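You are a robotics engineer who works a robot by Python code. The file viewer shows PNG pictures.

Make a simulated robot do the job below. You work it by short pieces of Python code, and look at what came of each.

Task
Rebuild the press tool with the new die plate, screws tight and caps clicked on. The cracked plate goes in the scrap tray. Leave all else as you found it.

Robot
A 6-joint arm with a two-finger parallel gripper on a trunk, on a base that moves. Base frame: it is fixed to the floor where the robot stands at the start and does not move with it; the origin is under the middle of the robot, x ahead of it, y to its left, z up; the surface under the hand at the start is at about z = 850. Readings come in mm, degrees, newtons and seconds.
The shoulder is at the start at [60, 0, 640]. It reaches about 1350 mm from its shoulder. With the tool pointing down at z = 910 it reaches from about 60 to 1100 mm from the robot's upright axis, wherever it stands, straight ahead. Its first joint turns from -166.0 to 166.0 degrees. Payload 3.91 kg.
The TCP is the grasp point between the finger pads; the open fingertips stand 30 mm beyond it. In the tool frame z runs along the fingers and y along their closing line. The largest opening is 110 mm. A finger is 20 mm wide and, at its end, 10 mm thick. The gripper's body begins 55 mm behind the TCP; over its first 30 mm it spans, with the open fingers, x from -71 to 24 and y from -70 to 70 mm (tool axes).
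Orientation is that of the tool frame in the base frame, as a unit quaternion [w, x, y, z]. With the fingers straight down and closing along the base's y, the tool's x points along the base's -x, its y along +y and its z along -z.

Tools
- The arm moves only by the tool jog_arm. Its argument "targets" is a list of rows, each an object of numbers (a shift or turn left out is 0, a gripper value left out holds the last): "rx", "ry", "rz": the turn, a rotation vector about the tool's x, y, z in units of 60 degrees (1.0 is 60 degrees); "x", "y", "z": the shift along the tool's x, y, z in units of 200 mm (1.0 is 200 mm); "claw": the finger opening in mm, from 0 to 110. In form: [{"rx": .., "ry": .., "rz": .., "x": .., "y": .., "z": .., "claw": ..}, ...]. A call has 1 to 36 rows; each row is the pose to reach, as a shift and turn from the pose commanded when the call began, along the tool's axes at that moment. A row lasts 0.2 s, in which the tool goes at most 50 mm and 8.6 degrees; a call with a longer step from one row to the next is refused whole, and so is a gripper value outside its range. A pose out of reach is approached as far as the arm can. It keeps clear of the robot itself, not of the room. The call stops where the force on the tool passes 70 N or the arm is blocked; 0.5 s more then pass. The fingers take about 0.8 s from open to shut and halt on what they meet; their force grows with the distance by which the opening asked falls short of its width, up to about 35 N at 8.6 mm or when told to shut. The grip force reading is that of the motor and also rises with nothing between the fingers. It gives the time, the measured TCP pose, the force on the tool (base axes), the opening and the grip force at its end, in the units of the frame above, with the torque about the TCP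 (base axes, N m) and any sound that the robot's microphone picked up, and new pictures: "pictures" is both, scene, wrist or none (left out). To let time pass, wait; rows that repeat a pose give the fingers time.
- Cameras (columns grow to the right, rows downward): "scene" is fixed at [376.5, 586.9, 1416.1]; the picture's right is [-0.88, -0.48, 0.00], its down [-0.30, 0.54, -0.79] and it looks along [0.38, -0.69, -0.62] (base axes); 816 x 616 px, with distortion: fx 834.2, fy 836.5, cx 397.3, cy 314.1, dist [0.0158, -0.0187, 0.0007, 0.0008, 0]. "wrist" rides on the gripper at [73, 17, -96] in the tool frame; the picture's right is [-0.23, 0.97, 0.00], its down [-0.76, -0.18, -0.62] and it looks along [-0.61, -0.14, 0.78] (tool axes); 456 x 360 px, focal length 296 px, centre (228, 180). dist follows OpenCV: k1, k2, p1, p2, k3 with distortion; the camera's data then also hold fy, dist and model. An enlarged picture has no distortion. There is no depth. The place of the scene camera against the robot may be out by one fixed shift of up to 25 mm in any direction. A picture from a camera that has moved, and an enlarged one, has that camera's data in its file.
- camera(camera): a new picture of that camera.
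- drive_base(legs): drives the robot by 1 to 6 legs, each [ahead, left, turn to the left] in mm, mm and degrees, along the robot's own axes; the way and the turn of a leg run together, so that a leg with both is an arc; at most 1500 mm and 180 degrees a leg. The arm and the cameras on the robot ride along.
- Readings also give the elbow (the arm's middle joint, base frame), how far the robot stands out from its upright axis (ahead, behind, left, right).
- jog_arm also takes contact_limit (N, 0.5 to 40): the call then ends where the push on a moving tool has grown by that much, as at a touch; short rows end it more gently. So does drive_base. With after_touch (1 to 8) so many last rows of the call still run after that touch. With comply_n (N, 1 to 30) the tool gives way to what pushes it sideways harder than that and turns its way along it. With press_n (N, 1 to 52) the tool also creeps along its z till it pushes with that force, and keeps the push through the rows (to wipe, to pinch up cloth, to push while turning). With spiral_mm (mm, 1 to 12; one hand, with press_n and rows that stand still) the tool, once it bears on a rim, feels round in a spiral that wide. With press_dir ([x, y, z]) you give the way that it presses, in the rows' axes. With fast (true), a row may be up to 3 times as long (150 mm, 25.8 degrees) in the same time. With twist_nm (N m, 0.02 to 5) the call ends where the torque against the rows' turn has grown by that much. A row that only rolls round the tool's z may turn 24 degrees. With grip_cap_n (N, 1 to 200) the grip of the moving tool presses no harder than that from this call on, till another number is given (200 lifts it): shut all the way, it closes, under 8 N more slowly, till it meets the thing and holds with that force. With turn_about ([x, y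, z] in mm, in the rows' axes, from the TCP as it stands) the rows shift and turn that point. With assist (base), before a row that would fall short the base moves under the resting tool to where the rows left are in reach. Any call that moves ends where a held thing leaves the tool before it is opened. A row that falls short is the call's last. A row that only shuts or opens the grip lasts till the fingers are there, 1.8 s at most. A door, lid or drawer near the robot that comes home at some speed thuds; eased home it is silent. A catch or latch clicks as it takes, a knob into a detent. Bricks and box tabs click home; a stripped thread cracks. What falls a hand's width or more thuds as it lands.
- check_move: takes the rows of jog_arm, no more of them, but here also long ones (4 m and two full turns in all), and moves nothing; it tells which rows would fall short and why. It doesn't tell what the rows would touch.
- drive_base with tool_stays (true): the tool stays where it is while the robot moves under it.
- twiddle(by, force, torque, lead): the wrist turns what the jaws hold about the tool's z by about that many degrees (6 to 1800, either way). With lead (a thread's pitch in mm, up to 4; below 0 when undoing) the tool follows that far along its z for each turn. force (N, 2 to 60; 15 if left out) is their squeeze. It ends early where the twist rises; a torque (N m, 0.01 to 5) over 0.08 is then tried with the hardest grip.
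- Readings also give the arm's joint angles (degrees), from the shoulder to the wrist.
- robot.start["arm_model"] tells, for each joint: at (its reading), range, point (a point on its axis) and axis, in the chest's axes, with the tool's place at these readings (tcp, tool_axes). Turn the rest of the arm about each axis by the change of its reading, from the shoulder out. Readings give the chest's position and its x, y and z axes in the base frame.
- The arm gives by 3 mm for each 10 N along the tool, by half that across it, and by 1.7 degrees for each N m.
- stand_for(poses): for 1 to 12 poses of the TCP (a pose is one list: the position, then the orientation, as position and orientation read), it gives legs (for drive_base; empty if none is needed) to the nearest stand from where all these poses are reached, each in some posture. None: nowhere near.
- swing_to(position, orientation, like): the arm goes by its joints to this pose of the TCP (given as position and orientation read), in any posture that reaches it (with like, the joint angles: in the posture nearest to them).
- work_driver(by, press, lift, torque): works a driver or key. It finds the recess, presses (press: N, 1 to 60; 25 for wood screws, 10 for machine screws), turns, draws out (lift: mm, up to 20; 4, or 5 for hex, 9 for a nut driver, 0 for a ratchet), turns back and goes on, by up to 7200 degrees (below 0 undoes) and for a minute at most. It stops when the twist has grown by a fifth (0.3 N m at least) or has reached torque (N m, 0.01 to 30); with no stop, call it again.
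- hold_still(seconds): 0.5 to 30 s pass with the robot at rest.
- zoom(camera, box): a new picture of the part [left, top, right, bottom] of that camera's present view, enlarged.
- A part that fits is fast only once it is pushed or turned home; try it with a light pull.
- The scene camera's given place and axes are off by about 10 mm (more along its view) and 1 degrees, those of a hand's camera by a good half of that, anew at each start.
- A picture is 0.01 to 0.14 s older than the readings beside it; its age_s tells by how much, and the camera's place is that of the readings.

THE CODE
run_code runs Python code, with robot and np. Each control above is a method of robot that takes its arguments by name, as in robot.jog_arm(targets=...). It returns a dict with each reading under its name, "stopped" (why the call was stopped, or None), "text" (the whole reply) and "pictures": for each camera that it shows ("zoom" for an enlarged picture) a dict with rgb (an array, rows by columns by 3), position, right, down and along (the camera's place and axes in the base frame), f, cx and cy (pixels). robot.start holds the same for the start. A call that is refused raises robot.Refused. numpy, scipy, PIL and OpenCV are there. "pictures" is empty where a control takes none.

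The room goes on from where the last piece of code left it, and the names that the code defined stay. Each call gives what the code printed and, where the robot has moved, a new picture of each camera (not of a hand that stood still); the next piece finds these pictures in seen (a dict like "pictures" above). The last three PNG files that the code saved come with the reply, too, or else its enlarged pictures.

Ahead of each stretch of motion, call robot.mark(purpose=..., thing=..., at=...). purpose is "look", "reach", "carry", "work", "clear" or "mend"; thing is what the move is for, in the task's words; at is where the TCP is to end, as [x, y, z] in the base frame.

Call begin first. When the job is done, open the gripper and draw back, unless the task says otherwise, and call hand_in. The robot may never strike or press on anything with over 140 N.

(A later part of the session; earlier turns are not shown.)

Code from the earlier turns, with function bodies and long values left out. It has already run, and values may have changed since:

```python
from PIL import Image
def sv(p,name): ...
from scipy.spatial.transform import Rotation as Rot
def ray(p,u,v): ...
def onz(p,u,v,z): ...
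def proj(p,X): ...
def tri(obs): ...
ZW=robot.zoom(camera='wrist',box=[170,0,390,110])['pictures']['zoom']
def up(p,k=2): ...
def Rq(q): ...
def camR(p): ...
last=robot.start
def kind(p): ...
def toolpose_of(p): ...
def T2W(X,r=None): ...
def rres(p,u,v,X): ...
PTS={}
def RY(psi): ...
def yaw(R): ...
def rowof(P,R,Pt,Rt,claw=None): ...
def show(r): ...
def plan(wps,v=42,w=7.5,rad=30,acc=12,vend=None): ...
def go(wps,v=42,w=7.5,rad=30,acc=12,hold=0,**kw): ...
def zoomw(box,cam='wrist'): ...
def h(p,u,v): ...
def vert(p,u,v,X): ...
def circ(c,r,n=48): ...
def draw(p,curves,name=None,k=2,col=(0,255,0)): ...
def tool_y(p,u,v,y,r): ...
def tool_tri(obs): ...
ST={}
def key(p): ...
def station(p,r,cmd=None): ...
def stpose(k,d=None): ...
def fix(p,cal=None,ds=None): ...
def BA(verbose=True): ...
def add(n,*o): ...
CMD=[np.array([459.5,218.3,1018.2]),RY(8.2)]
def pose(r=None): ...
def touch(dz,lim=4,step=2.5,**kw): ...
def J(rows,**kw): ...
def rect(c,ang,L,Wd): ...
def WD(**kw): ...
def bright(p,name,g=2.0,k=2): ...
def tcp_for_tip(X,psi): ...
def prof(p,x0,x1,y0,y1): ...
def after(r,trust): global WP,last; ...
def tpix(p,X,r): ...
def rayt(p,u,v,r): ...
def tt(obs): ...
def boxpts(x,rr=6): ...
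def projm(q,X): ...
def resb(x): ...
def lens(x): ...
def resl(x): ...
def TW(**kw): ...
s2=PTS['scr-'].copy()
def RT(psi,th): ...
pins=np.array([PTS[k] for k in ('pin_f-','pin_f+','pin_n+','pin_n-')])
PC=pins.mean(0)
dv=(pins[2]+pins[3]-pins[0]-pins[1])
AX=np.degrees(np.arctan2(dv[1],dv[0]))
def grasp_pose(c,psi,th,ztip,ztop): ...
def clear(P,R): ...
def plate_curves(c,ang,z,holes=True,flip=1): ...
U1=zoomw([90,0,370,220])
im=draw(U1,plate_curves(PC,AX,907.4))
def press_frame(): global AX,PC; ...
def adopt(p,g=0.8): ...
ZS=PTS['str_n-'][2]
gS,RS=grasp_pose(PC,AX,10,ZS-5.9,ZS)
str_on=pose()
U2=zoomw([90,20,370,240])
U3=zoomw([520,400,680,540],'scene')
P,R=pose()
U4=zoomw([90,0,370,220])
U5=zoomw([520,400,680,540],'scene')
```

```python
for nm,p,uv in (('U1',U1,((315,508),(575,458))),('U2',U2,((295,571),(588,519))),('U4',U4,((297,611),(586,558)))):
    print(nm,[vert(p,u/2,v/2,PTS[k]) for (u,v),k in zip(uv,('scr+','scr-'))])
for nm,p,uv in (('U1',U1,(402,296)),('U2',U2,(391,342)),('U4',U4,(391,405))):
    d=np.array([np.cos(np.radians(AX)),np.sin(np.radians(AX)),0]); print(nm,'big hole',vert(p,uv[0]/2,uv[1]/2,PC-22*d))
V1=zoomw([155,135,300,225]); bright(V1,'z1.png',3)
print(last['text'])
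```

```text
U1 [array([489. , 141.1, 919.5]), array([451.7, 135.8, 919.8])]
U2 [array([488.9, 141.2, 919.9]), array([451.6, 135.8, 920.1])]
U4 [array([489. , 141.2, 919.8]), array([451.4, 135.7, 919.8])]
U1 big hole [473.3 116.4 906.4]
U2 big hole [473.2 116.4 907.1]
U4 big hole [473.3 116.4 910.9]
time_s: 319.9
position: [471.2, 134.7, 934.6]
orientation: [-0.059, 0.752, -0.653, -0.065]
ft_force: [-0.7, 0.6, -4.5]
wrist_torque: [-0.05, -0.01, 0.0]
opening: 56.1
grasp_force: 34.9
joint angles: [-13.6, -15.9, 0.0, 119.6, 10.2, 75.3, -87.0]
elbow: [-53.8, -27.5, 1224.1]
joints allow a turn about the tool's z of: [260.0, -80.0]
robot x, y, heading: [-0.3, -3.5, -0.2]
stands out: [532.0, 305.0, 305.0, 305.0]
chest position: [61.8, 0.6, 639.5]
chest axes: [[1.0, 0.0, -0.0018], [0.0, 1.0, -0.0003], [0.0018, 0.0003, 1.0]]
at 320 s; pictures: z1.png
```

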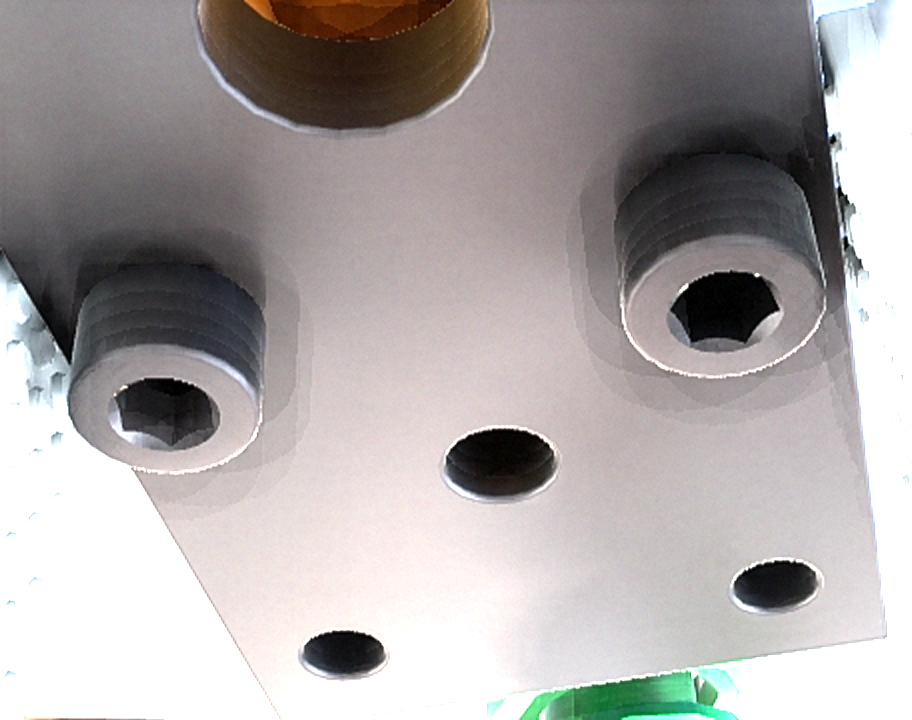

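```python
robot.mark(purpose='mend',thing='stripper plate',at=list(str_on[0]))
P,R=pose()
J([rowof(P,R,P-[0,0,2],R),rowof(P,R,str_on[0]+[0,0,0.3],R),rowof(P,R,str_on[0]+[0,0,0.3],R,66),rowof(P,R,str_on[0]+[0,0,0.3],R,66)])
s1=PTS['scr+'].copy(); s2=PTS['scr-'].copy()
robot.mark(purpose='reach',thing='first screw',at=[s1[0],s1[1],943])
P,R=pose()
go([(P+[0,0,30],R),((s1[0]-4,s1[1],963),AX,24),((s1[0],s1[1],957),AX,24)],v=14,acc=6,rad=10,hold=1)
R1=zoomw([150,100,290,210]); im=draw(R1,[circ([s1[0],s1[1],919.8],6.5),circ([*s2[:2],919.8],6.5)]); Image.fromarray(np.clip(im*1.8,0,255).astype(np.uint8)).save('z1.png')
q=fix(ZW); print([onz(q,u,v,863) for u,v in ((30,33),(43,61),(57,108),(66,137))],PTS['new_scr-'],PTS['new_scr+'])
```

```text
t 320.9 P [470.6 134.6 933. ] yaw 98.0 tilt [-1.3  9.9] F [-0.1, -0.1, -0.3] T [0.0, 0.02, 0.0] open 65.6 grip 0.1 stop None
    mean force: [0.04, -0.47, 0.33] | joints allow a turn about the tool's z of: [260.0, -80.0]
    meas-cmd [-0.6  0.2  1.3] [-0.06, 0.03, -0.05]
    cmd [470.5 134.6 931.2] yaw 98.0
t 322.6 P [489.6 143.3 957.6] yaw 98.0 tilt [-0.1  0.4] F [0.4, 0.0, 0.2] T [-0.06, 0.02, 0.03] open 23.9 grip 0.0 stop None
    joints allow a turn about the tool's z of: [250.0, -90.0]
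    meas-cmd [0.2 1.1 0.9] [0.32, 0.07, -0.07]
    cmd [489.  141.5 957.3] yaw 98.0
[array([670.3,  -9.2, 863. ]), array([681.2,  -7.3, 863. ]), array([700.1,  -7.1, 863. ]), array([712.6,  -6.8, 863. ])] [668.4  64.4 879.4] [705.9  66.7 879.5]
at 323 s; pictures: scene, wrist, z1.png
```

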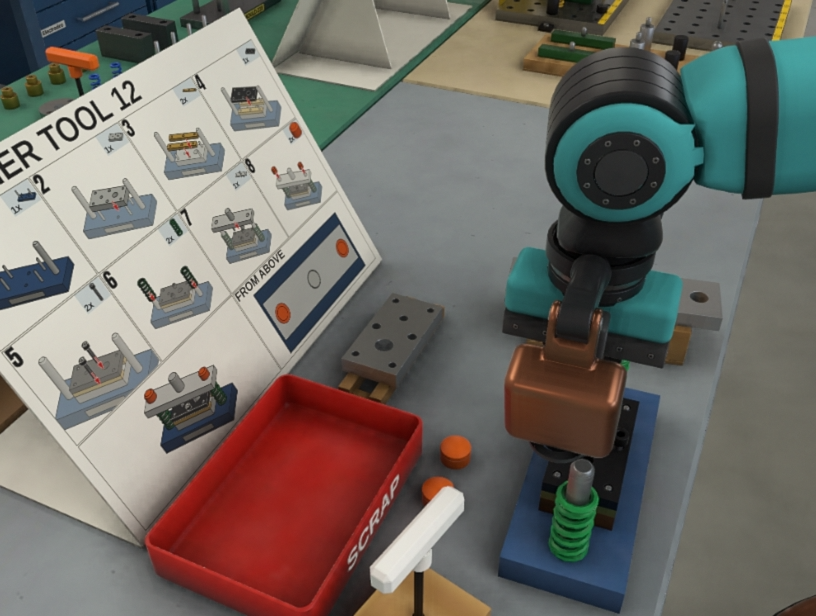

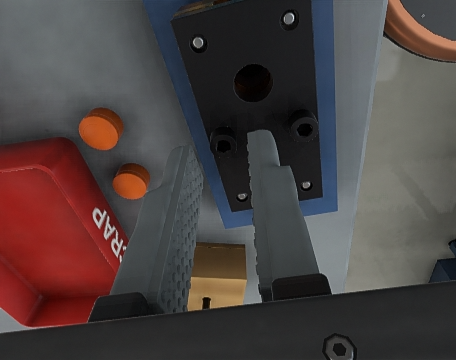

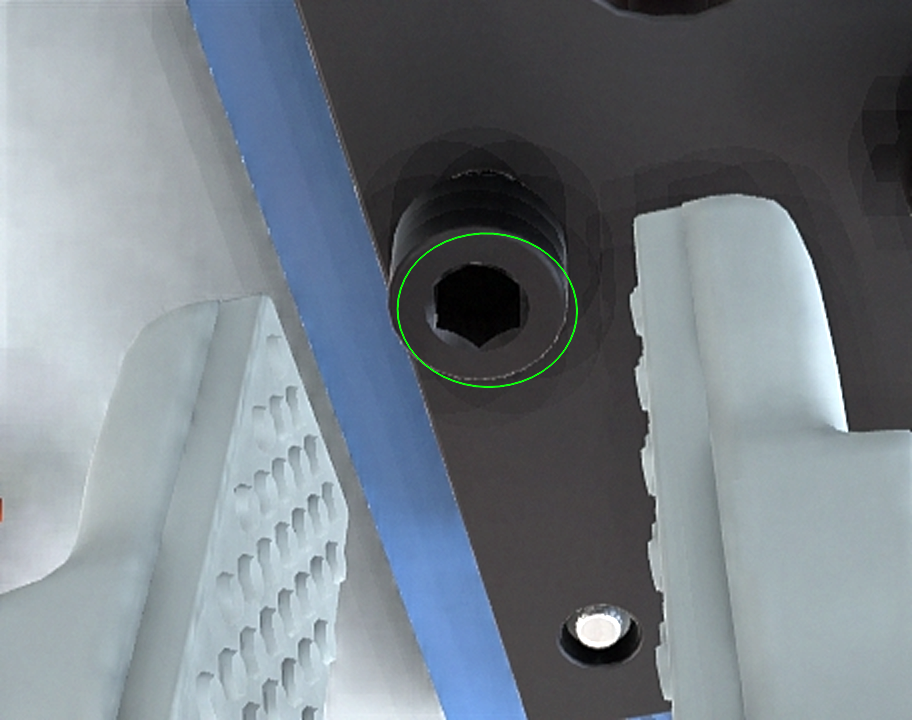

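```python
X=onz(fix(R1),478/2,304/2,919.8); print(X)
go([((X[0],X[1],941.5),AX,22)],v=10,acc=5,contact_limit=8)
robot.mark(purpose='work',thing='first screw',at=[X[0],X[1],947])
r=TW(by=-540,force=25,lead=-1.25)
```

```text
[489.6 140.4 919.8]
t 323.7 P [489.8 141.1 942.6] yaw 98.0 tilt [ 0.1 -0.2] F [-0.4, -0.4, 0.5] T [0.02, -0.02, -0.01] open 21.6 grip 0.0 stop None
    joints allow a turn about the tool's z of: [250.0, -90.0]
    meas-cmd [-0.3  0.4  1.4] [-0.23, -0.04, -0.03]
    cmd [489.5 140.6 941.9] yaw 98.0
t 364.6 P [489.5 140.  949.9] yaw 98.0 tilt [0.6 0.1] F [-0.1, 0.2, 0.2] T [0.02, -0.04, 0.02] open 12.6 grip 20.4 stop it has come off its thread and is still held
    fingers rolled: -540.0 | strokes: 4 | stopped: it has come off its thread and is still held
   cmd [489.1 139.8 949.4] 98.03851953679282
at 365 s; pictures: scene, wrist
```

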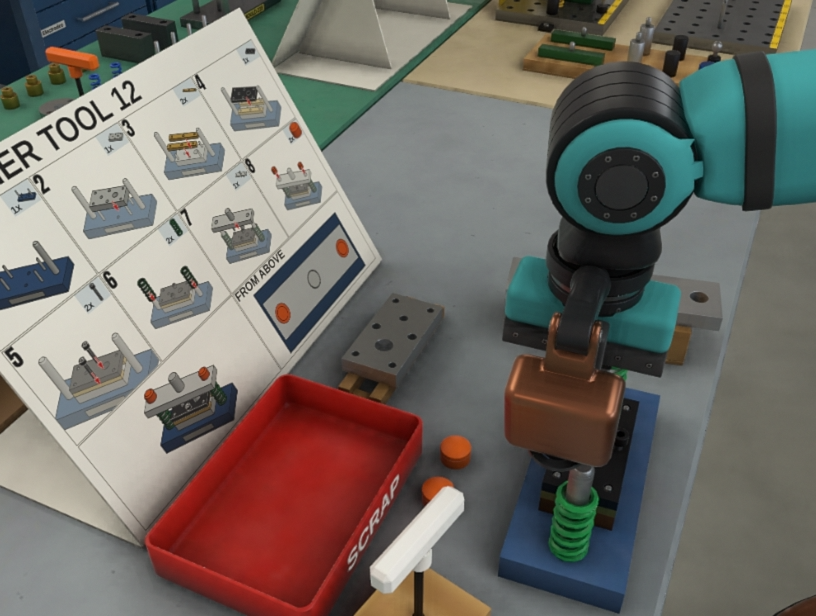

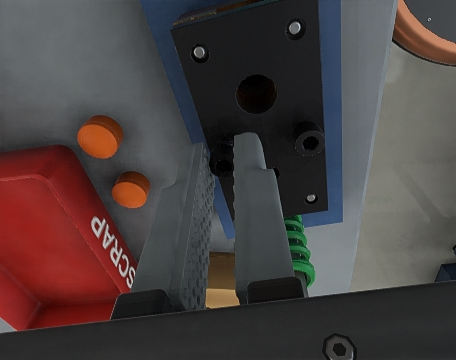

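```python
hP=PTS['new_scr+'].copy(); hM=PTS['new_scr-'].copy()
robot.mark(purpose='carry',thing='first screw',at=[hP[0],hP[1],935])
P,R=pose()
r=J([rowof(P,R,P+[0,0,z],R) for z in (3,7,12,17,22,27,32)],contact_limit=6)
if r['stopped'] is None:
    go([(P+[0,0,55],AX),((hP[0],hP[1],1000),AX),((hP[0],hP[1],962),AX)],rad=25,v=36)
    X1=zoomw([185,85,275,156]); bright(X1,'z1.png',1.5)
    X2=zoomw([345,255,435,345],'scene'); bright(X2,'z2.png',1.5,1)
```

```text
t 366.5 P [489.6 140.4 981. ] yaw 98.0 tilt [0.5 0. ] F [0.9, -0.1, -0.3] T [0.0, 0.01, 0.02] open 12.0 grip 34.8 stop None
    joints allow a turn about the tool's z of: [250.0, -90.0]
    meas-cmd [-0.7  0.6 -0.8] [-0.01, 0.09, 0.01]
    cmd [488.9 140.  981.2] yaw 98.0
t 369.0 P [705.8  68.  961.9] yaw 98.1 tilt [-0.1 -0.1] F [-0.4, -0.2, -0.7] T [0.02, 0.0, 0.04] open 12.0 grip 35.3 stop None
    joints allow a turn about the tool's z of: [260.0, -80.0]
    meas-cmd [-0.4  1.1 -0.8] [-0.07, 0.07, 0.04]
    cmd [705.8  67.  961.8] yaw 98.1
at 369 s; pictures: scene, wrist, z1.png, z2.png
```

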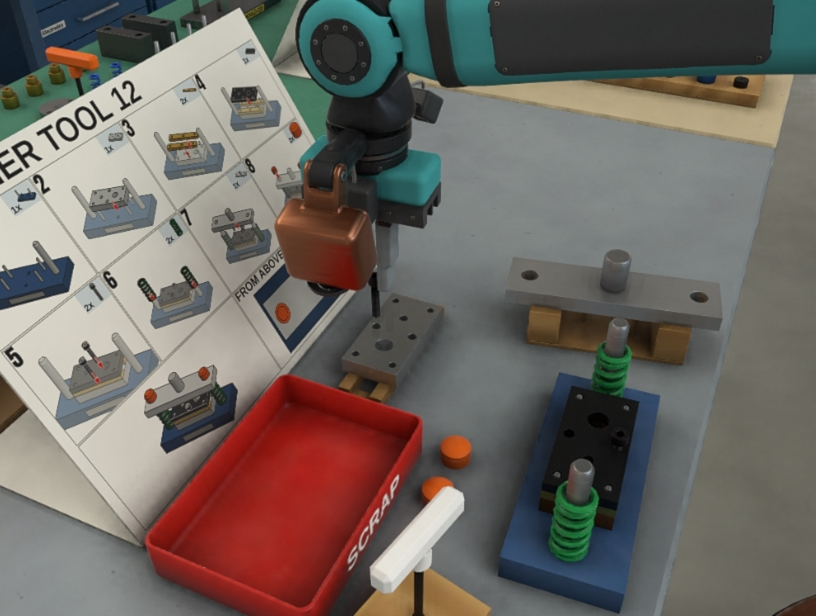

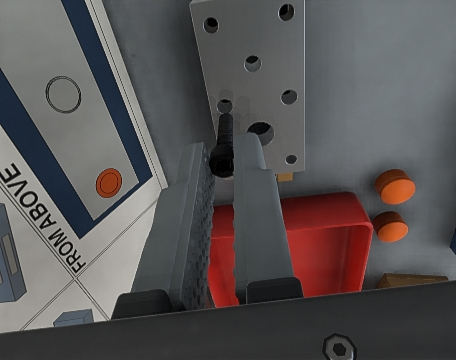

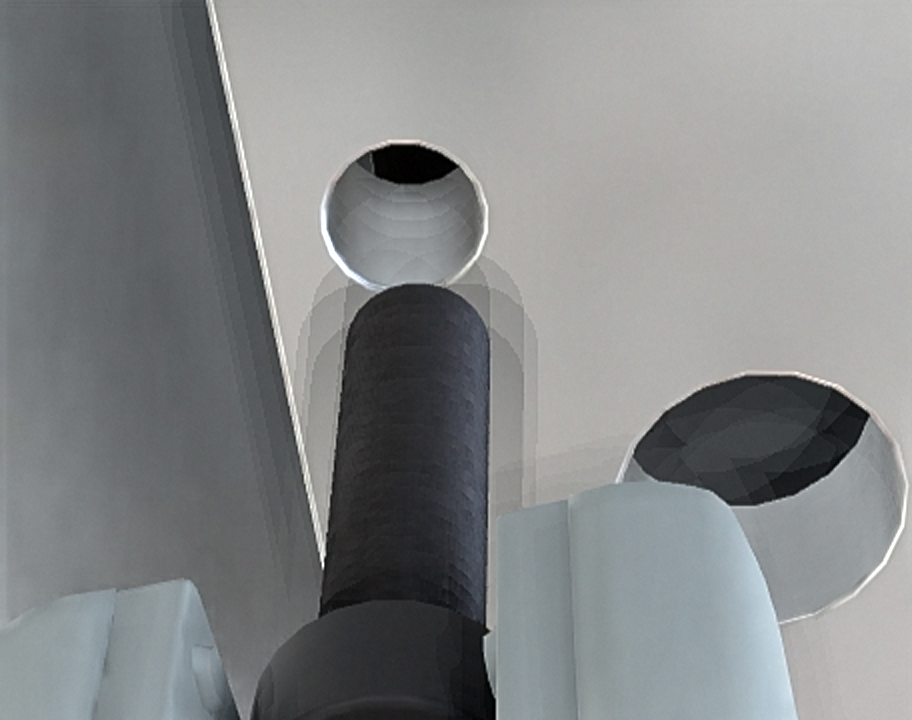

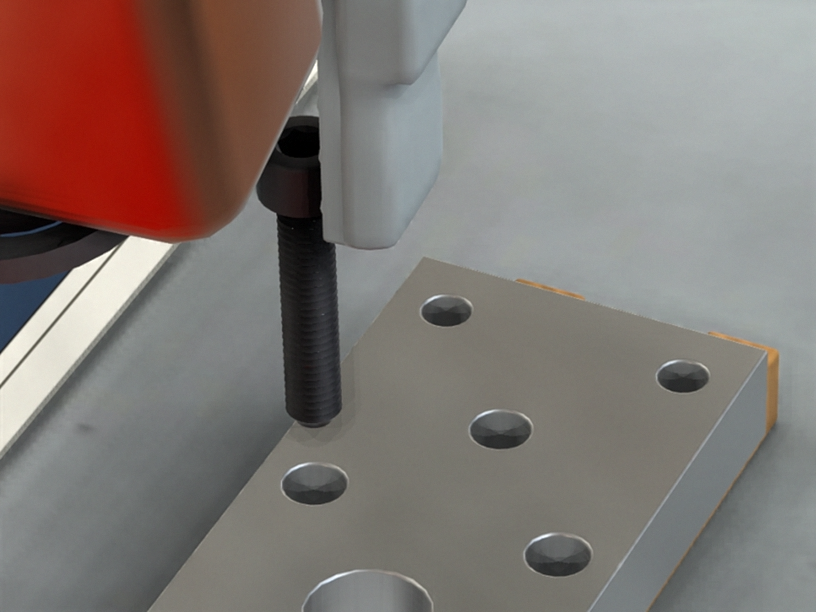

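```python
a,e=tri([(fix(X1),419/2,348/2),(fix(X2),313,408)]); b,e2=tri([(fix(X1),404/2,216/2),(fix(X2),314,483)]); print(a,e,b,e2,b-a)
P,R=stpose(key(X1)); print('screw end in tool',R.T@(a-P))
d=b-a; P,R=pose()
zs=np.array([4,8,11,14,17,20,23,26,29,32,35])
r=J([rowof(P,R,P+[d[0],d[1],-z],R) for z in zs],contact_limit=3)
print('went down',P[2]-pose()[0][2])
```

```text
[705.6  67.1 893.6] [array([ 0., -0.]), array([-0., -0.])] [706.6  65.9 878.8] [array([-0.1,  0. ]), array([0.1, 0. ])] [  1.   -1.2 -14.8]
screw end in tool [-0.2  0.2 68.1]
t 371.7 P [708.5  66.2 933.4] yaw 98.1 tilt [-0.1  0.1] F [-0.3, 0.3, 1.7] T [0.02, 0.0, -0.03] open 12.0 grip 35.9 stop stopped in row 11: the force on the tool changed by as much as was asked; the commanded pose now lies on the row's line, as far along as the tool got
    joints allow a turn about the tool's z of: [260.0, -80.0]
    cmd [706.8  65.8 933.1] yaw 98.1
went down 28.621492887570298
at 372 s; pictures: scene, wrist
```

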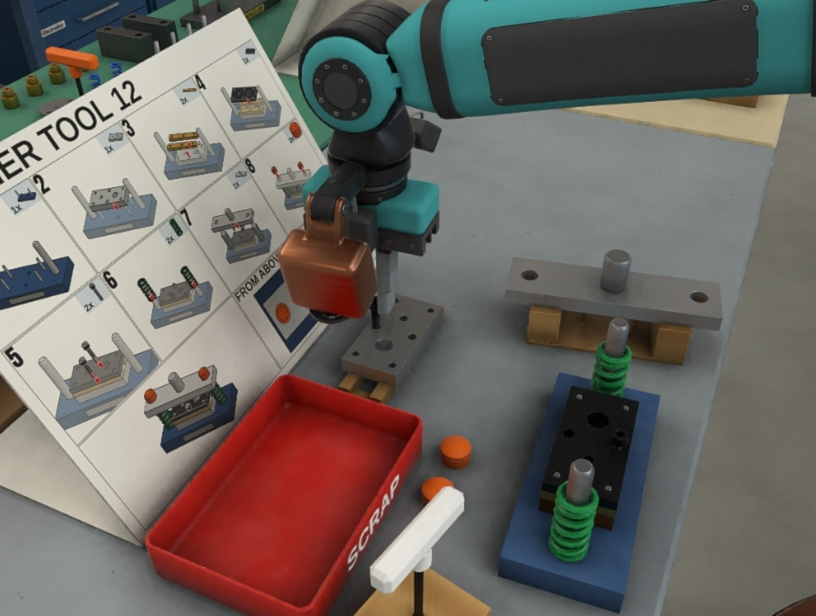

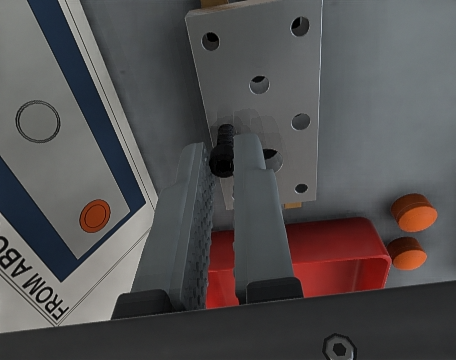

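```python
scr1_park=pose()[0]
robot.mark(purpose='clear',thing='first screw',at=list(scr1_park+[0,0,50]))
J([dict(claw=24)])
robot.mark(purpose='reach',thing='second screw',at=[s2[0],s2[1],941.5])
P=pose()[0]
go([(P+[0,0,62],AX),((s2[0],s2[1],1000),AX),((s2[0],s2[1],957),AX)],rad=30,v=38)
R1=zoomw([150,100,290,210]); im=draw(R1,[circ([*s2[:2],919.8],6.5)]); Image.fromarray(np.clip(im*1.8,0,255).astype(np.uint8)).save('z1.png')
X3=zoomw([345,265,435,355],'scene'); bright(X3,'z2.png',1.5,1)
```

```text
t 372.3 P [708.6  65.8 933. ] yaw 98.1 tilt [-0.2  0.1] F [0.4, -0.4, -0.4] T [-0.01, 0.02, 0.03] open 23.9 grip 0.0 stop None
    mean force: [-0.24, -0.23, 0.64] | joints allow a turn about the tool's z of: [260.0, -80.0]
    meas-cmd [ 0.5  0.4 -0.4] [0.01, 0.14, 0.05]
    cmd [707.   65.9 933. ] yaw 98.1
t 375.3 P [450.5 135.9 957.2] yaw 98.0 tilt [-0.2  0.1] F [0.4, 0.0, -0.4] T [0.02, 0.01, 0.0] open 23.9 grip 0.1 stop None
    joints allow a turn about the tool's z of: [250.0, -90.0]
    meas-cmd [-0.9 -0.3  0.1] [-0.02, 0.19, -0.03]
    cmd [451.3 135.7 957. ] yaw 98.0
at 375 s; pictures: scene, wrist, z1.png, z2.png
```

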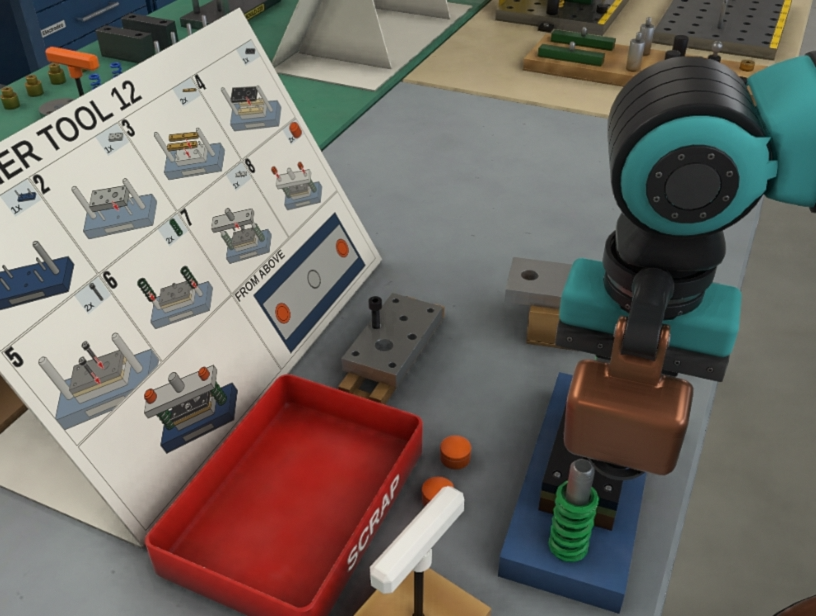

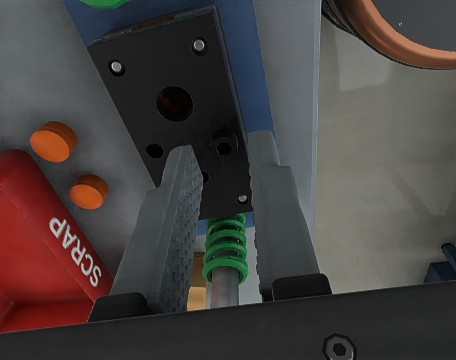

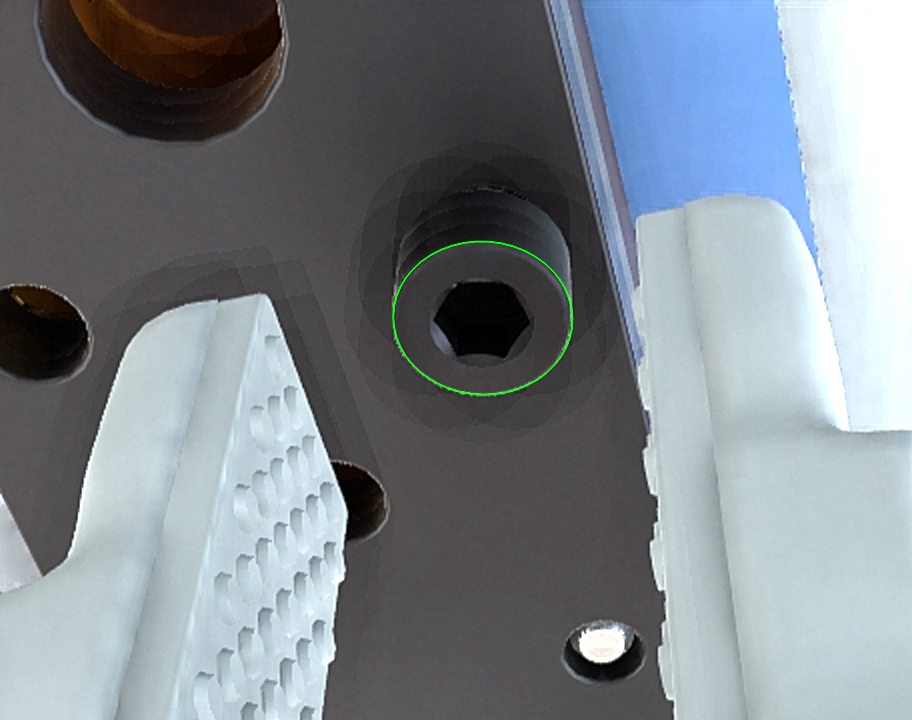

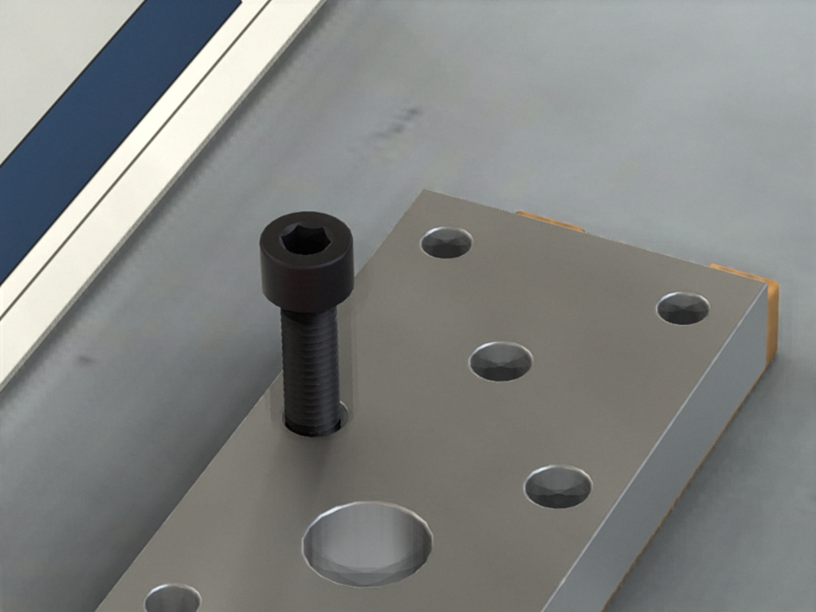

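```python
go([((s2[0],s2[1],941.5),AX,22)],v=10,acc=5,contact_limit=8)
robot.mark(purpose='work',thing='second screw',at=[s2[0],s2[1],948])
r=TW(by=-720,force=25,lead=-1.25)
if r['stopped'] and 'come off' in r['stopped']:
    robot.mark(purpose='carry',thing='second screw',at=[hM[0],hM[1],933])
    P,R=pose()
    r=J([rowof(P,R,P+[0,0,z],R) for z in (3,7,12,17,22,27,32)],contact_limit=6)
    if r['stopped'] is None:
        go([(P+[0,0,55],None),((hM[0]+0.5,hM[1]-0.7,1003),AX),((hM[0]+0.5,hM[1]-0.7,961),AX)],rad=25,v=36)
        X1=zoomw([185,85,275,156]); bright(X1,'z1.png',1.5)
        X2=zoomw([365,265,455,355],'scene'); bright(X2,'z2.png',1.5,1)
```

```text
t 376.6 P [451.4 136.8 941.2] yaw 98.0 tilt [0.2 0.2] F [-0.1, -0.8, 0.3] T [0.02, -0.02, 0.0] open 22.0 grip 0.0 stop None
    joints allow a turn about the tool's z of: [250.0, -90.0]
    meas-cmd [-0.1  0.7 -0.4] [0.11, -0.17, 0.0]
    cmd [451.5 136.  941.4] yaw 98.1
t 416.1 P [452.9 135.5 948.7] yaw 168.3 tilt [0.4 0.3] F [-0.5, -0.4, -0.7] T [-0.03, 0.0, 0.02] open 12.5 grip 20.5 stop it has come off its thread and is still held
    fingers rolled: -431.0 | strokes: 6 | stopped: it has come off its thread and is still held
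   cmd [452.4 134.8 948.3] 168.41168978790847
t 417.9 P [451.6 134.9 979.9] yaw 168.4 tilt [0.3 0.2] F [-0.3, 0.1, -0.7] T [0.0, 0.01, 0.02] open 12.2 grip 35.0 stop None
    joints allow a turn about the tool's z of: [320.0, -20.0]
    meas-cmd [-0.3  0.2 -0.6] [-0.1, 0.07, 0.0]
    cmd [452.3 134.8 980.1] yaw 168.4
t 421.2 P [669.1  63.7 961.5] yaw 98.0 tilt [ 0.  -0.2] F [0.3, 0.1, 0.9] T [-0.01, 0.02, 0.01] open 12.2 grip 34.8 stop None
    joints allow a turn about the tool's z of: [260.0, -80.0]
    meas-cmd [-0.6 -0.4 -0.5] [-0.14, -0.12, 0.0]
    cmd [668.7  63.6 960.8] yaw 98.1
at 421 s; pictures: scene, wrist, z1.png, z2.png
```

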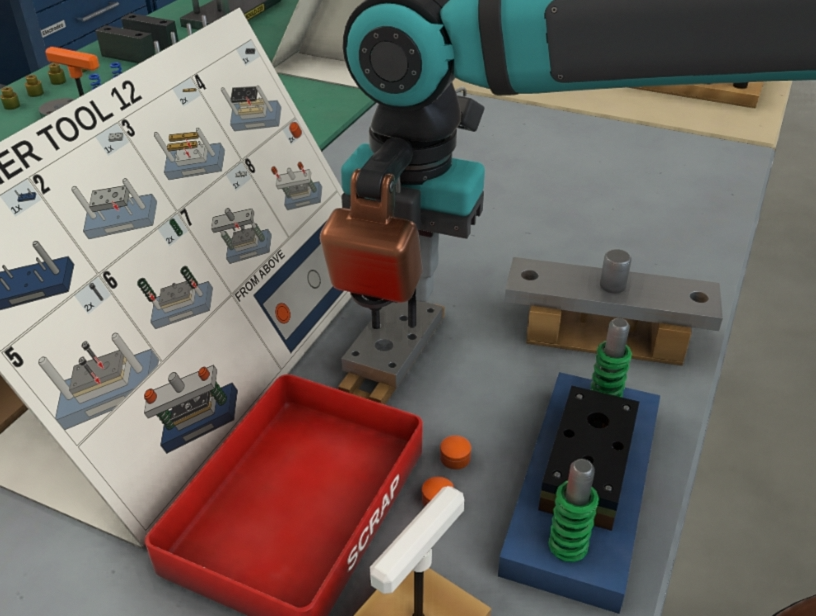

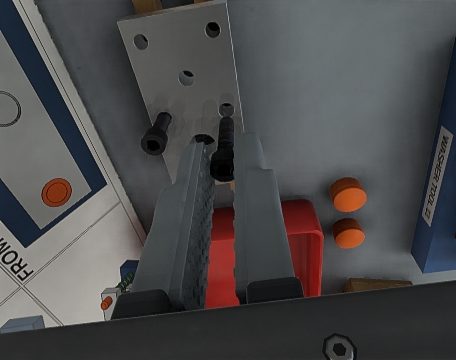

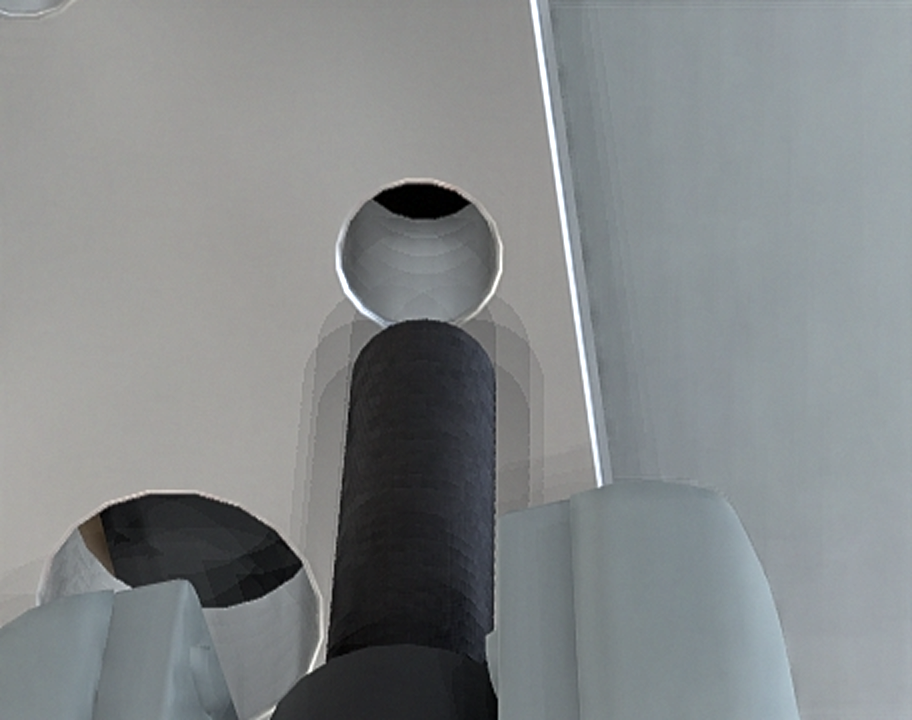

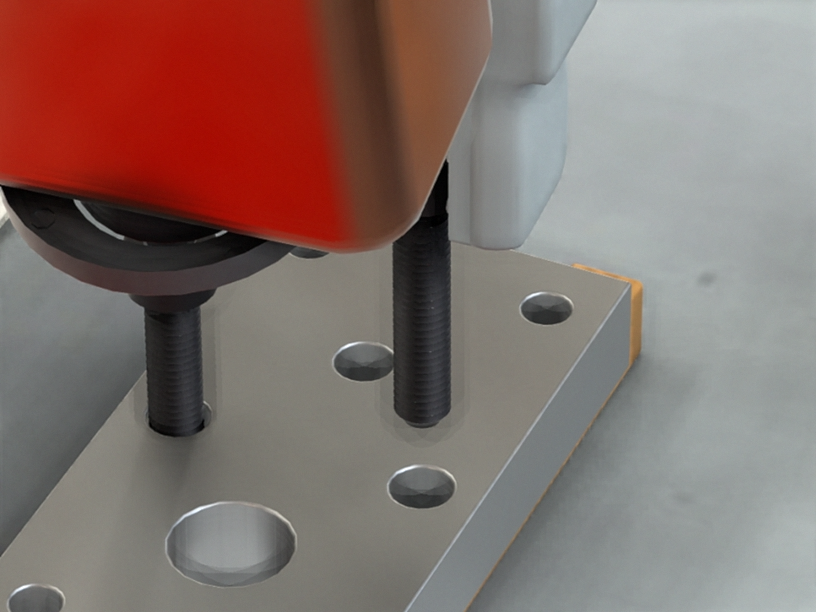

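```python
a,e=tri([(fix(X1),424/2,385/2),(fix(X2),422,408)]); b,e2=tri([(fix(X1),419/2,256/2),(fix(X2),421,486)]); print(a,e,b,e2,b-a)
d=b-a; P,R=pose()
zs=np.array([4,8,11,14,17,20,23,26,29,32,35])
r=J([rowof(P,R,P+[d[0],d[1],-z],R) for z in zs],contact_limit=3)
dn=P[2]-pose()[0][2]; print('went down',dn)
if dn>24:
    scr2_park=pose()[0]
    robot.mark(purpose='clear',thing='second screw',at=list(scr2_park+[0,0,50]))
    J([dict(claw=24)])
    robot.mark(purpose='reach',thing='stripper plate',at=list(gS))
    P=pose()[0]
    go([(P+[0,0,58],AX),(gS+[0,0,62],RS,72),(gS+[0,0,20],RS)],rad=30,v=38)
    U1=zoomw([90,0,370,220]); im=draw(U1,plate_curves(PC,AX,ZS)); Image.fromarray(np.clip(im*1.5,0,255).astype(np.uint8)).save('z1.png')
```

```text
[668.1  65.1 894.2] [array([ 2.4, -1.2]), array([-2.1, -0.6])] [668.6  64.4 879.4] [array([ 1.7, -0.8]), array([-1.5, -0.4])] [  0.5  -0.8 -14.8]
t 423.9 P [668.4  63.8 931.4] yaw 98.0 tilt [ 0.1 -0.1] F [0.4, 0.6, 2.2] T [0.03, -0.02, 0.04] open 12.2 grip 35.0 stop stopped in row 11: the force on the tool changed by as much as was asked; the commanded pose now lies on the row's line, as far along as the tool got
    joints allow a turn about the tool's z of: [260.0, -80.0]
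    cmd [669.2  62.8 931.8] yaw 98.1
went down 29.02686504615224
t 424.6 P [668.5  63.5 931.2] yaw 98.0 tilt [ 0.  -0.2] F [0.7, 0.2, -0.4] T [0.03, -0.01, 0.02] open 24.0 grip 0.0 stop None
    mean force: [-0.04, 0.33, 0.76] | joints allow a turn about the tool's z of: [260.0, -80.0]
    meas-cmd [-0.7 -0.1 -0.3] [-0.19, -0.08, 0.01]
    cmd [669.   62.8 931.7] yaw 98.1
t 427.3 P [470.7 136.2 950.6] yaw 98.2 tilt [-1.4  9.8] F [0.8, 0.6, -0.3] T [0.01, 0.01, 0.02] open 72.3 grip 0.0 stop None
    joints allow a turn about the tool's z of: [260.0, -80.0]
    meas-cmd [-0.5  1.  -0.5] [-0.03, -0.07, 0.08]
    cmd [470.8 134.8 950.8] yaw 98.1
at 427 s; pictures: scene, wrist, z1.png
```

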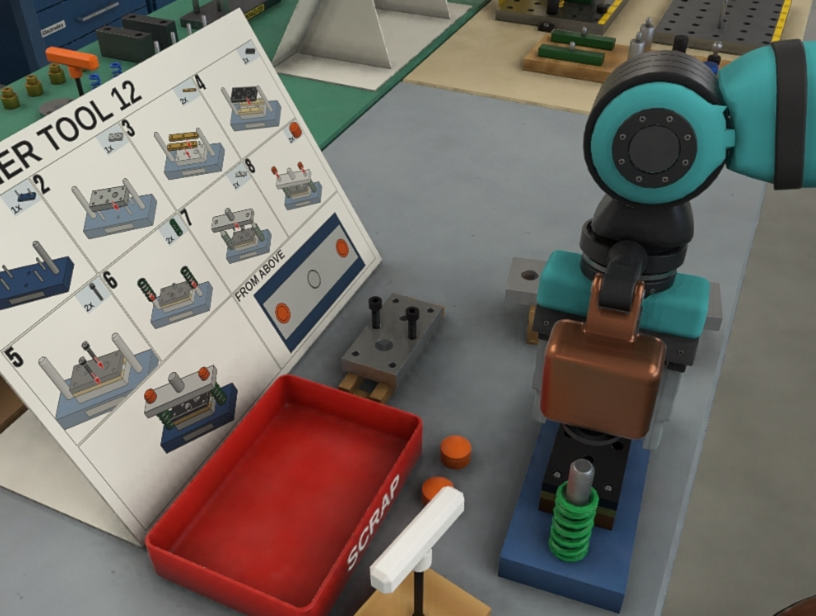

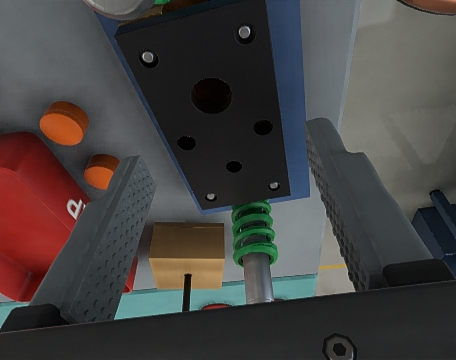

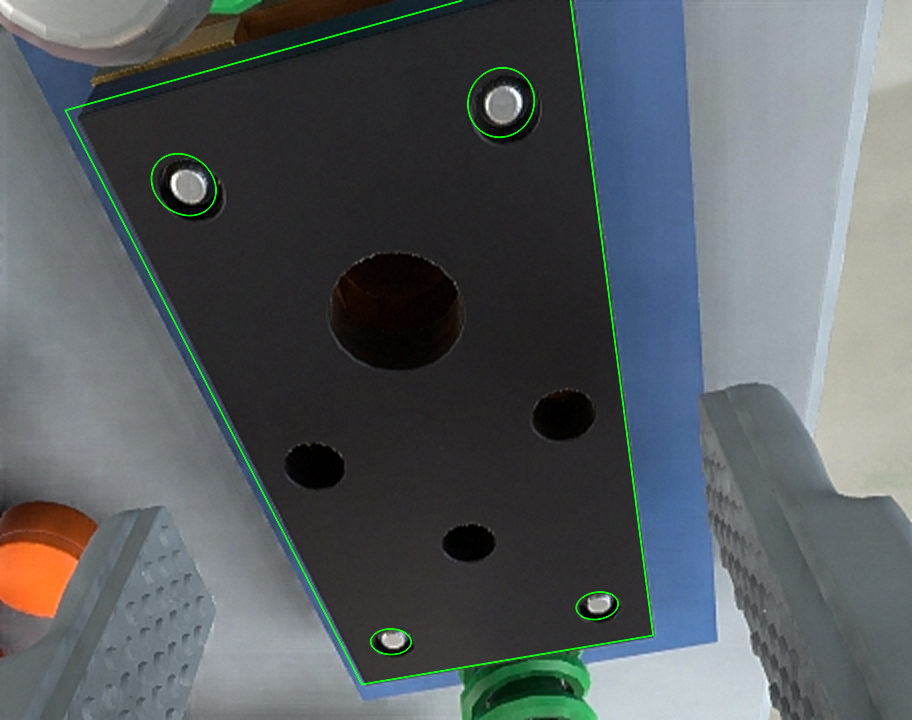

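```python
go([(gS+[0,0.3,10],RS,68),(gS+[0,0.3,0],RS,68)],v=10,acc=5,contact_limit=8)
J([dict(claw=0)])
str_on=pose(); U2=zoomw([90,0,370,260]); W_str=WP
off=np.array([682,-108,0])-[PC[0],PC[1],0]
robot.mark(purpose='carry',thing='stripper plate',at=list(str_on[0]+off+[0,0,-48.5]))
P,R=pose()
r=J([rowof(P,R,P+[0,0,z],R) for z in (2,5,9,13,18)],contact_limit=15)
if r['stopped'] is None:
    U4=zoomw([90,0,370,260]); W_str18=WP
    n=np.array([np.cos(np.radians(AX-90)),np.sin(np.radians(AX-90)),0])
    go([(P+[0,0,45],R),(P+n*95+[0,0,50],R),(P+off+[0,0,40],R),(P+off+[0,0,-40],R)],rad=28,v=36)
    touch(14,6,2)
    bright(U4,'z1.png',1.5)
```

```text
t 428.7 P [470.1 135.1 931.5] yaw 98.2 tilt [-1.4  9.8] F [-0.5, -0.2, -0.2] T [-0.01, -0.01, -0.02] open 68.3 grip 0.1 stop None
    joints allow a turn about the tool's z of: [260.0, -80.0]
    meas-cmd [-0.3  0.   0.2] [-0.05, -0.03, 0.13]
    cmd [470.8 134.8 931. ] yaw 98.1
t 429.8 P [470.5 134.9 931.6] yaw 98.2 tilt [-1.4  9.8] F [0.1, 1.4, 0.3] T [-0.01, -0.08, 0.01] open 56.1 grip 35.3 stop None
    mean force: [-0.73, 0.21, 0.43] | joints allow a turn about the tool's z of: [260.0, -80.0]
    meas-cmd [ 0.2 -0.2  0.2] [-0.02, -0.03, 0.1]
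    cmd [470.9 134.8 931.1] yaw 98.1
t 431.4 P [471.4 136.1 948.8] yaw 98.2 tilt [-1.4  9.9] F [1.2, -0.3, -4.0] T [-0.06, 0.0, -0.01] open 56.1 grip 35.0 stop None
    joints allow a turn about the tool's z of: [260.0, -80.0]
    meas-cmd [ 0.5  0.  -0.4] [-0.02, 0.02, -0.03]
    cmd [471.  134.8 948.9] yaw 98.1
t 435.8 P [ 680.7 -113.3  890.6] yaw 98.2 tilt [-1.4  9.9] F [0.0, -0.7, -4.1] T [-0.03, -0.02, 0.04] open 56.1 grip 34.6 stop None
    joints allow a turn about the tool's z of: [280.0, -50.0]
    meas-cmd [-2.1 -1.4 -0.6] [0.0, 0.04, 0.05]
    cmd [ 680.8 -112.5  890.6] yaw 98.1
t 437.7 P [ 682.9 -110.7  881.8] yaw 98.2 tilt [-1.4  9.9] F [0.0, 0.6, -0.2] T [0.26, 0.18, 0.01] open 56.1 grip 35.0 stop stopped in row 7: the force on the tool changed by as much as was asked; the commanded pose now lies on the row's line, as far along as the tool got
    joints allow a turn about the tool's z of: [280.0, -50.0]
    cmd [ 680.8 -112.5  882. ] yaw 98.1
at 438 s; pictures: scene, wrist, z1.png
```

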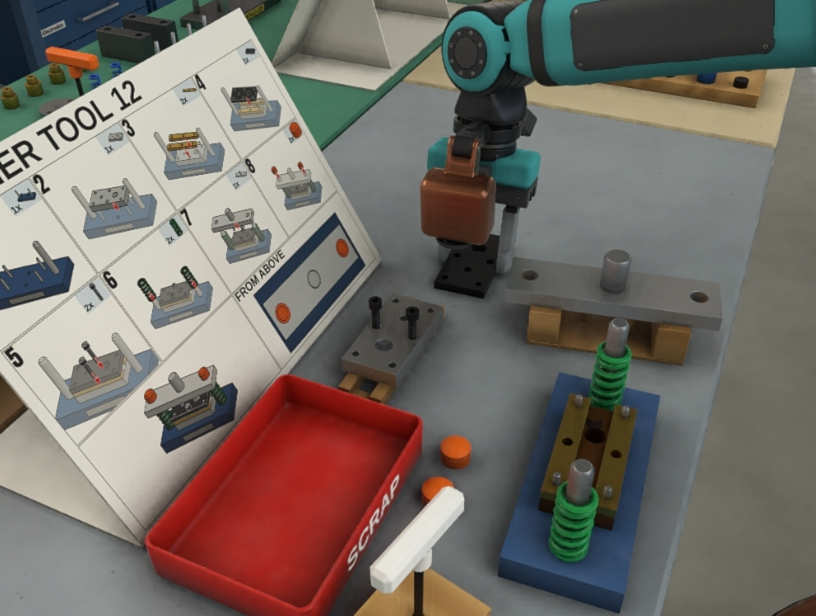

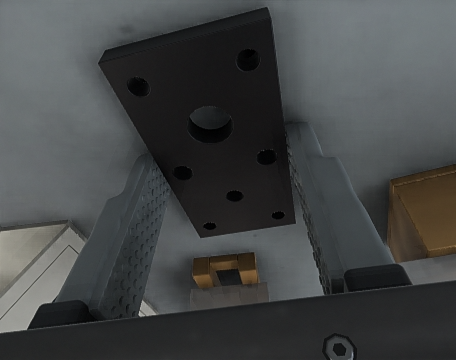

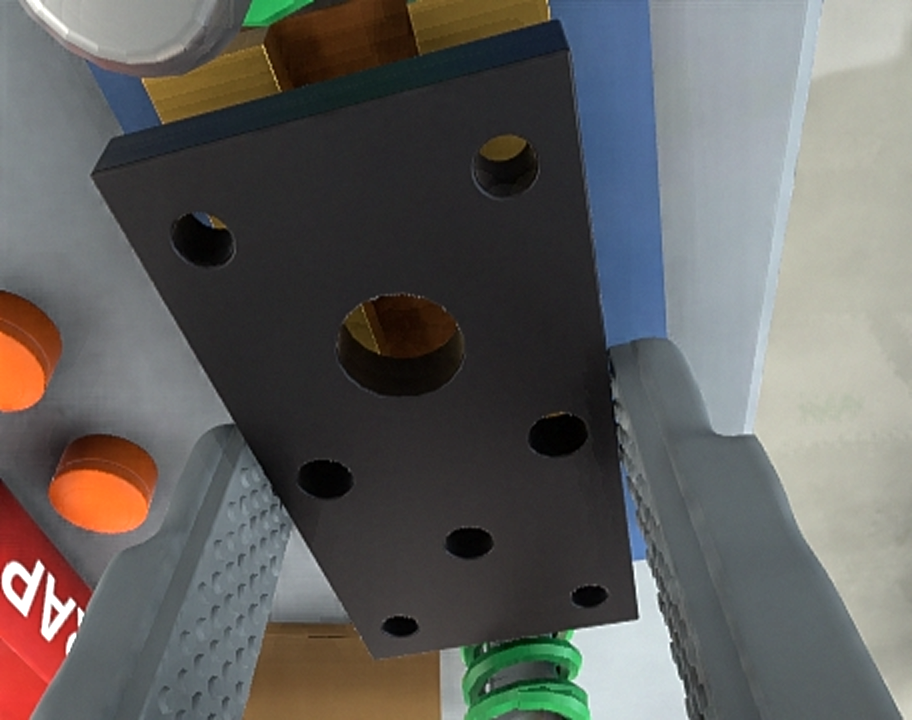

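```python
str_park=pose(); U6=zoomw([90,0,370,260])
Sg=zoomw([530,370,660,540],'scene'); bright(Sg,'z1.png',1.6,1)
Sg2=zoomw([555,385,645,475],'scene'); bright(Sg2,'z2.png',2,1)
```

```text
at 438 s; pictures: z1.png, z2.png
```

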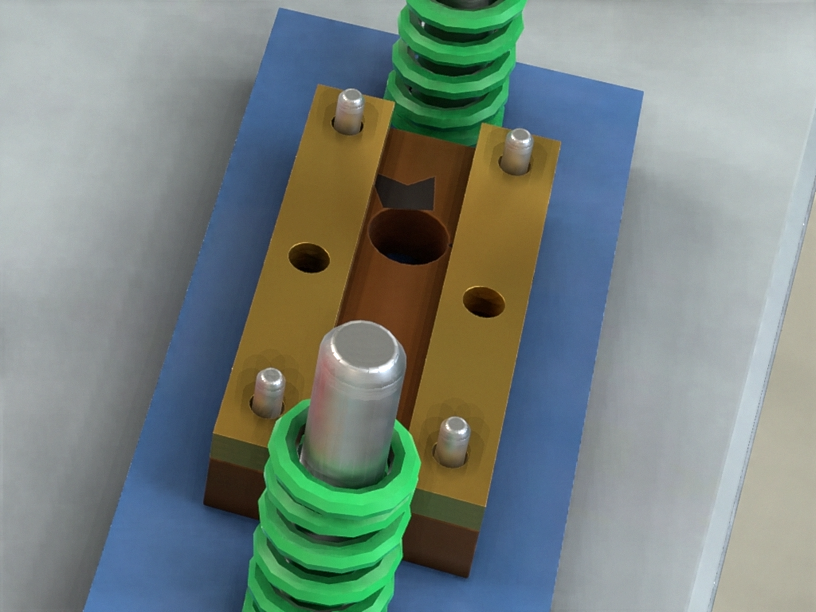

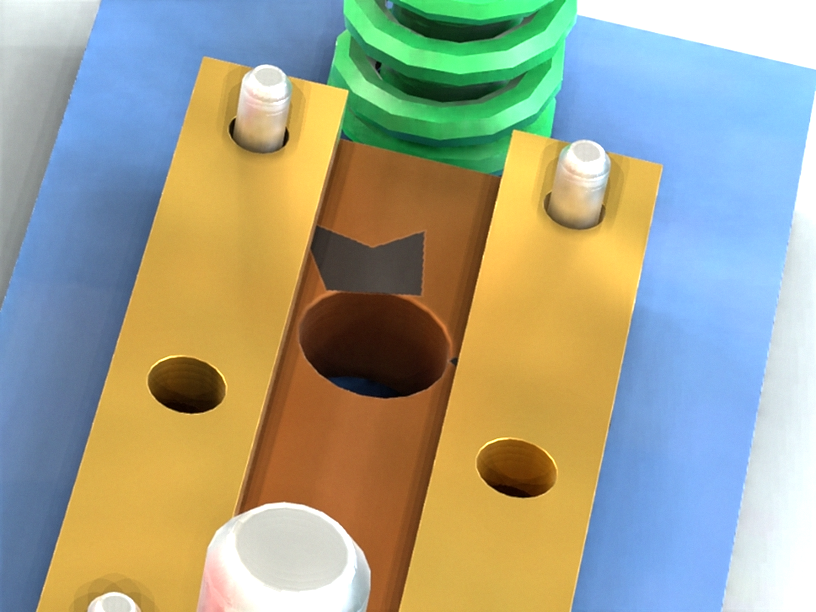

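```python
dA=np.array([np.cos(np.radians(AX)),np.sin(np.radians(AX)),0]); nA=np.array([dA[1],-dA[0],0])
def pf(X): return np.round([(X-PC)@dA,(X-PC)@nA,X[2]],1)
q=fix(Sg); ZG=ZS-9
print([pf(onz(q,u,v,ZG)) for u,v in ((319,85),(394,101),(213,433),(483,124),(561,141),(486,505),(309,257),(483,302))])
print(vert(Sg,210,459,onz(q,213,433,ZG)),vert(Sg,480,531,onz(q,486,505,ZG)),vert(Sg,468,577,onz(q,486,505,ZG)))
ZD=ZG-8
g1,RG=grasp_pose(PC+19*nA,AX,10,ZD+2.8,ZG); g2,_=grasp_pose(PC-19*nA,AX,10,ZD+2.8,ZG); print(g1,g2,clear(g1,RG),clear(g2,RG))
robot.mark(purpose='clear',thing='stripper plate',at=list(str_park[0]+[0,0,60]))
J([dict(claw=70)])
robot.mark(purpose='reach',thing='first guide',at=list(g1))
P,R=pose()
go([(P+[0,0,100],R),(g1+[40,-5,75],RG,29),(g1+[0,0,55],RG),(g1+[0,0,22],RG)],rad=35,v=38)
def guide_curves(c,ang,z):
    d=np.array([np.cos(np.radians(ang)),np.sin(np.radians(ang)),0]); c=np.array([c[0],c[1],z])
    return [rect(c,ang,110,18),circ(c+44*d,3.6),circ(c-44*d,3.6),circ(c,4.8)]
Y1=zoomw([110,0,390,220]); im=draw(Y1,guide_curves(PC+19*nA,AX,ZG)+guide_curves(PC-19*nA,AX,ZG)); Image.fromarray(np.clip(im*1.3,0,255).astype(np.uint8)).save('z1.png')
```

```text
[array([-54.1,  27.6, 898.3]), array([-54.6,  10.2, 898.3]), array([ 55.4,  27.6, 898.3]), array([-54. , -10.2, 898.3]), array([-54.4, -27.7, 898.3]), array([ 54.9, -28. , 898.3]), array([  0.2,  18.9, 898.3]), array([  0.5, -18.8, 898.3])]
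[489.8 196.9 890.1] [434.9 188.6 890. ] [435.1 188.7 875. ]
[489.7 137.3 922.7] [452.1 131.9 922.7] [ 2.9 36.9] [ 2.9 36.9]
t 438.3 P [ 683.  -111.7  882.7] yaw 98.1 tilt [-1.4 10.1] F [-0.1, 0.5, 0.6] T [-0.01, -0.03, -0.06] open 69.9 grip 0.0 stop None
    mean force: [0.25, -0.1, -0.87] | joints allow a turn about the tool's z of: [280.0, -50.0]
    meas-cmd [1.7 0.6 0.7] [0.18, -0.02, -0.08]
    cmd [ 681.3 -112.4  882.2] yaw 98.1
t 442.0 P [490.7 139.1 947. ] yaw 98.0 tilt [-1.4 10. ] F [-0.7, 0.0, -0.4] T [0.02, -0.03, -0.01] open 28.6 grip 0.1 stop None
    joints allow a turn about the tool's z of: [260.0, -80.0]
    meas-cmd [0.7 1.8 1.3] [0.09, -0.05, -0.08]
    cmd [489.9 137.8 945.1] yaw 98.0
at 442 s; pictures: scene, wrist, z1.png
```

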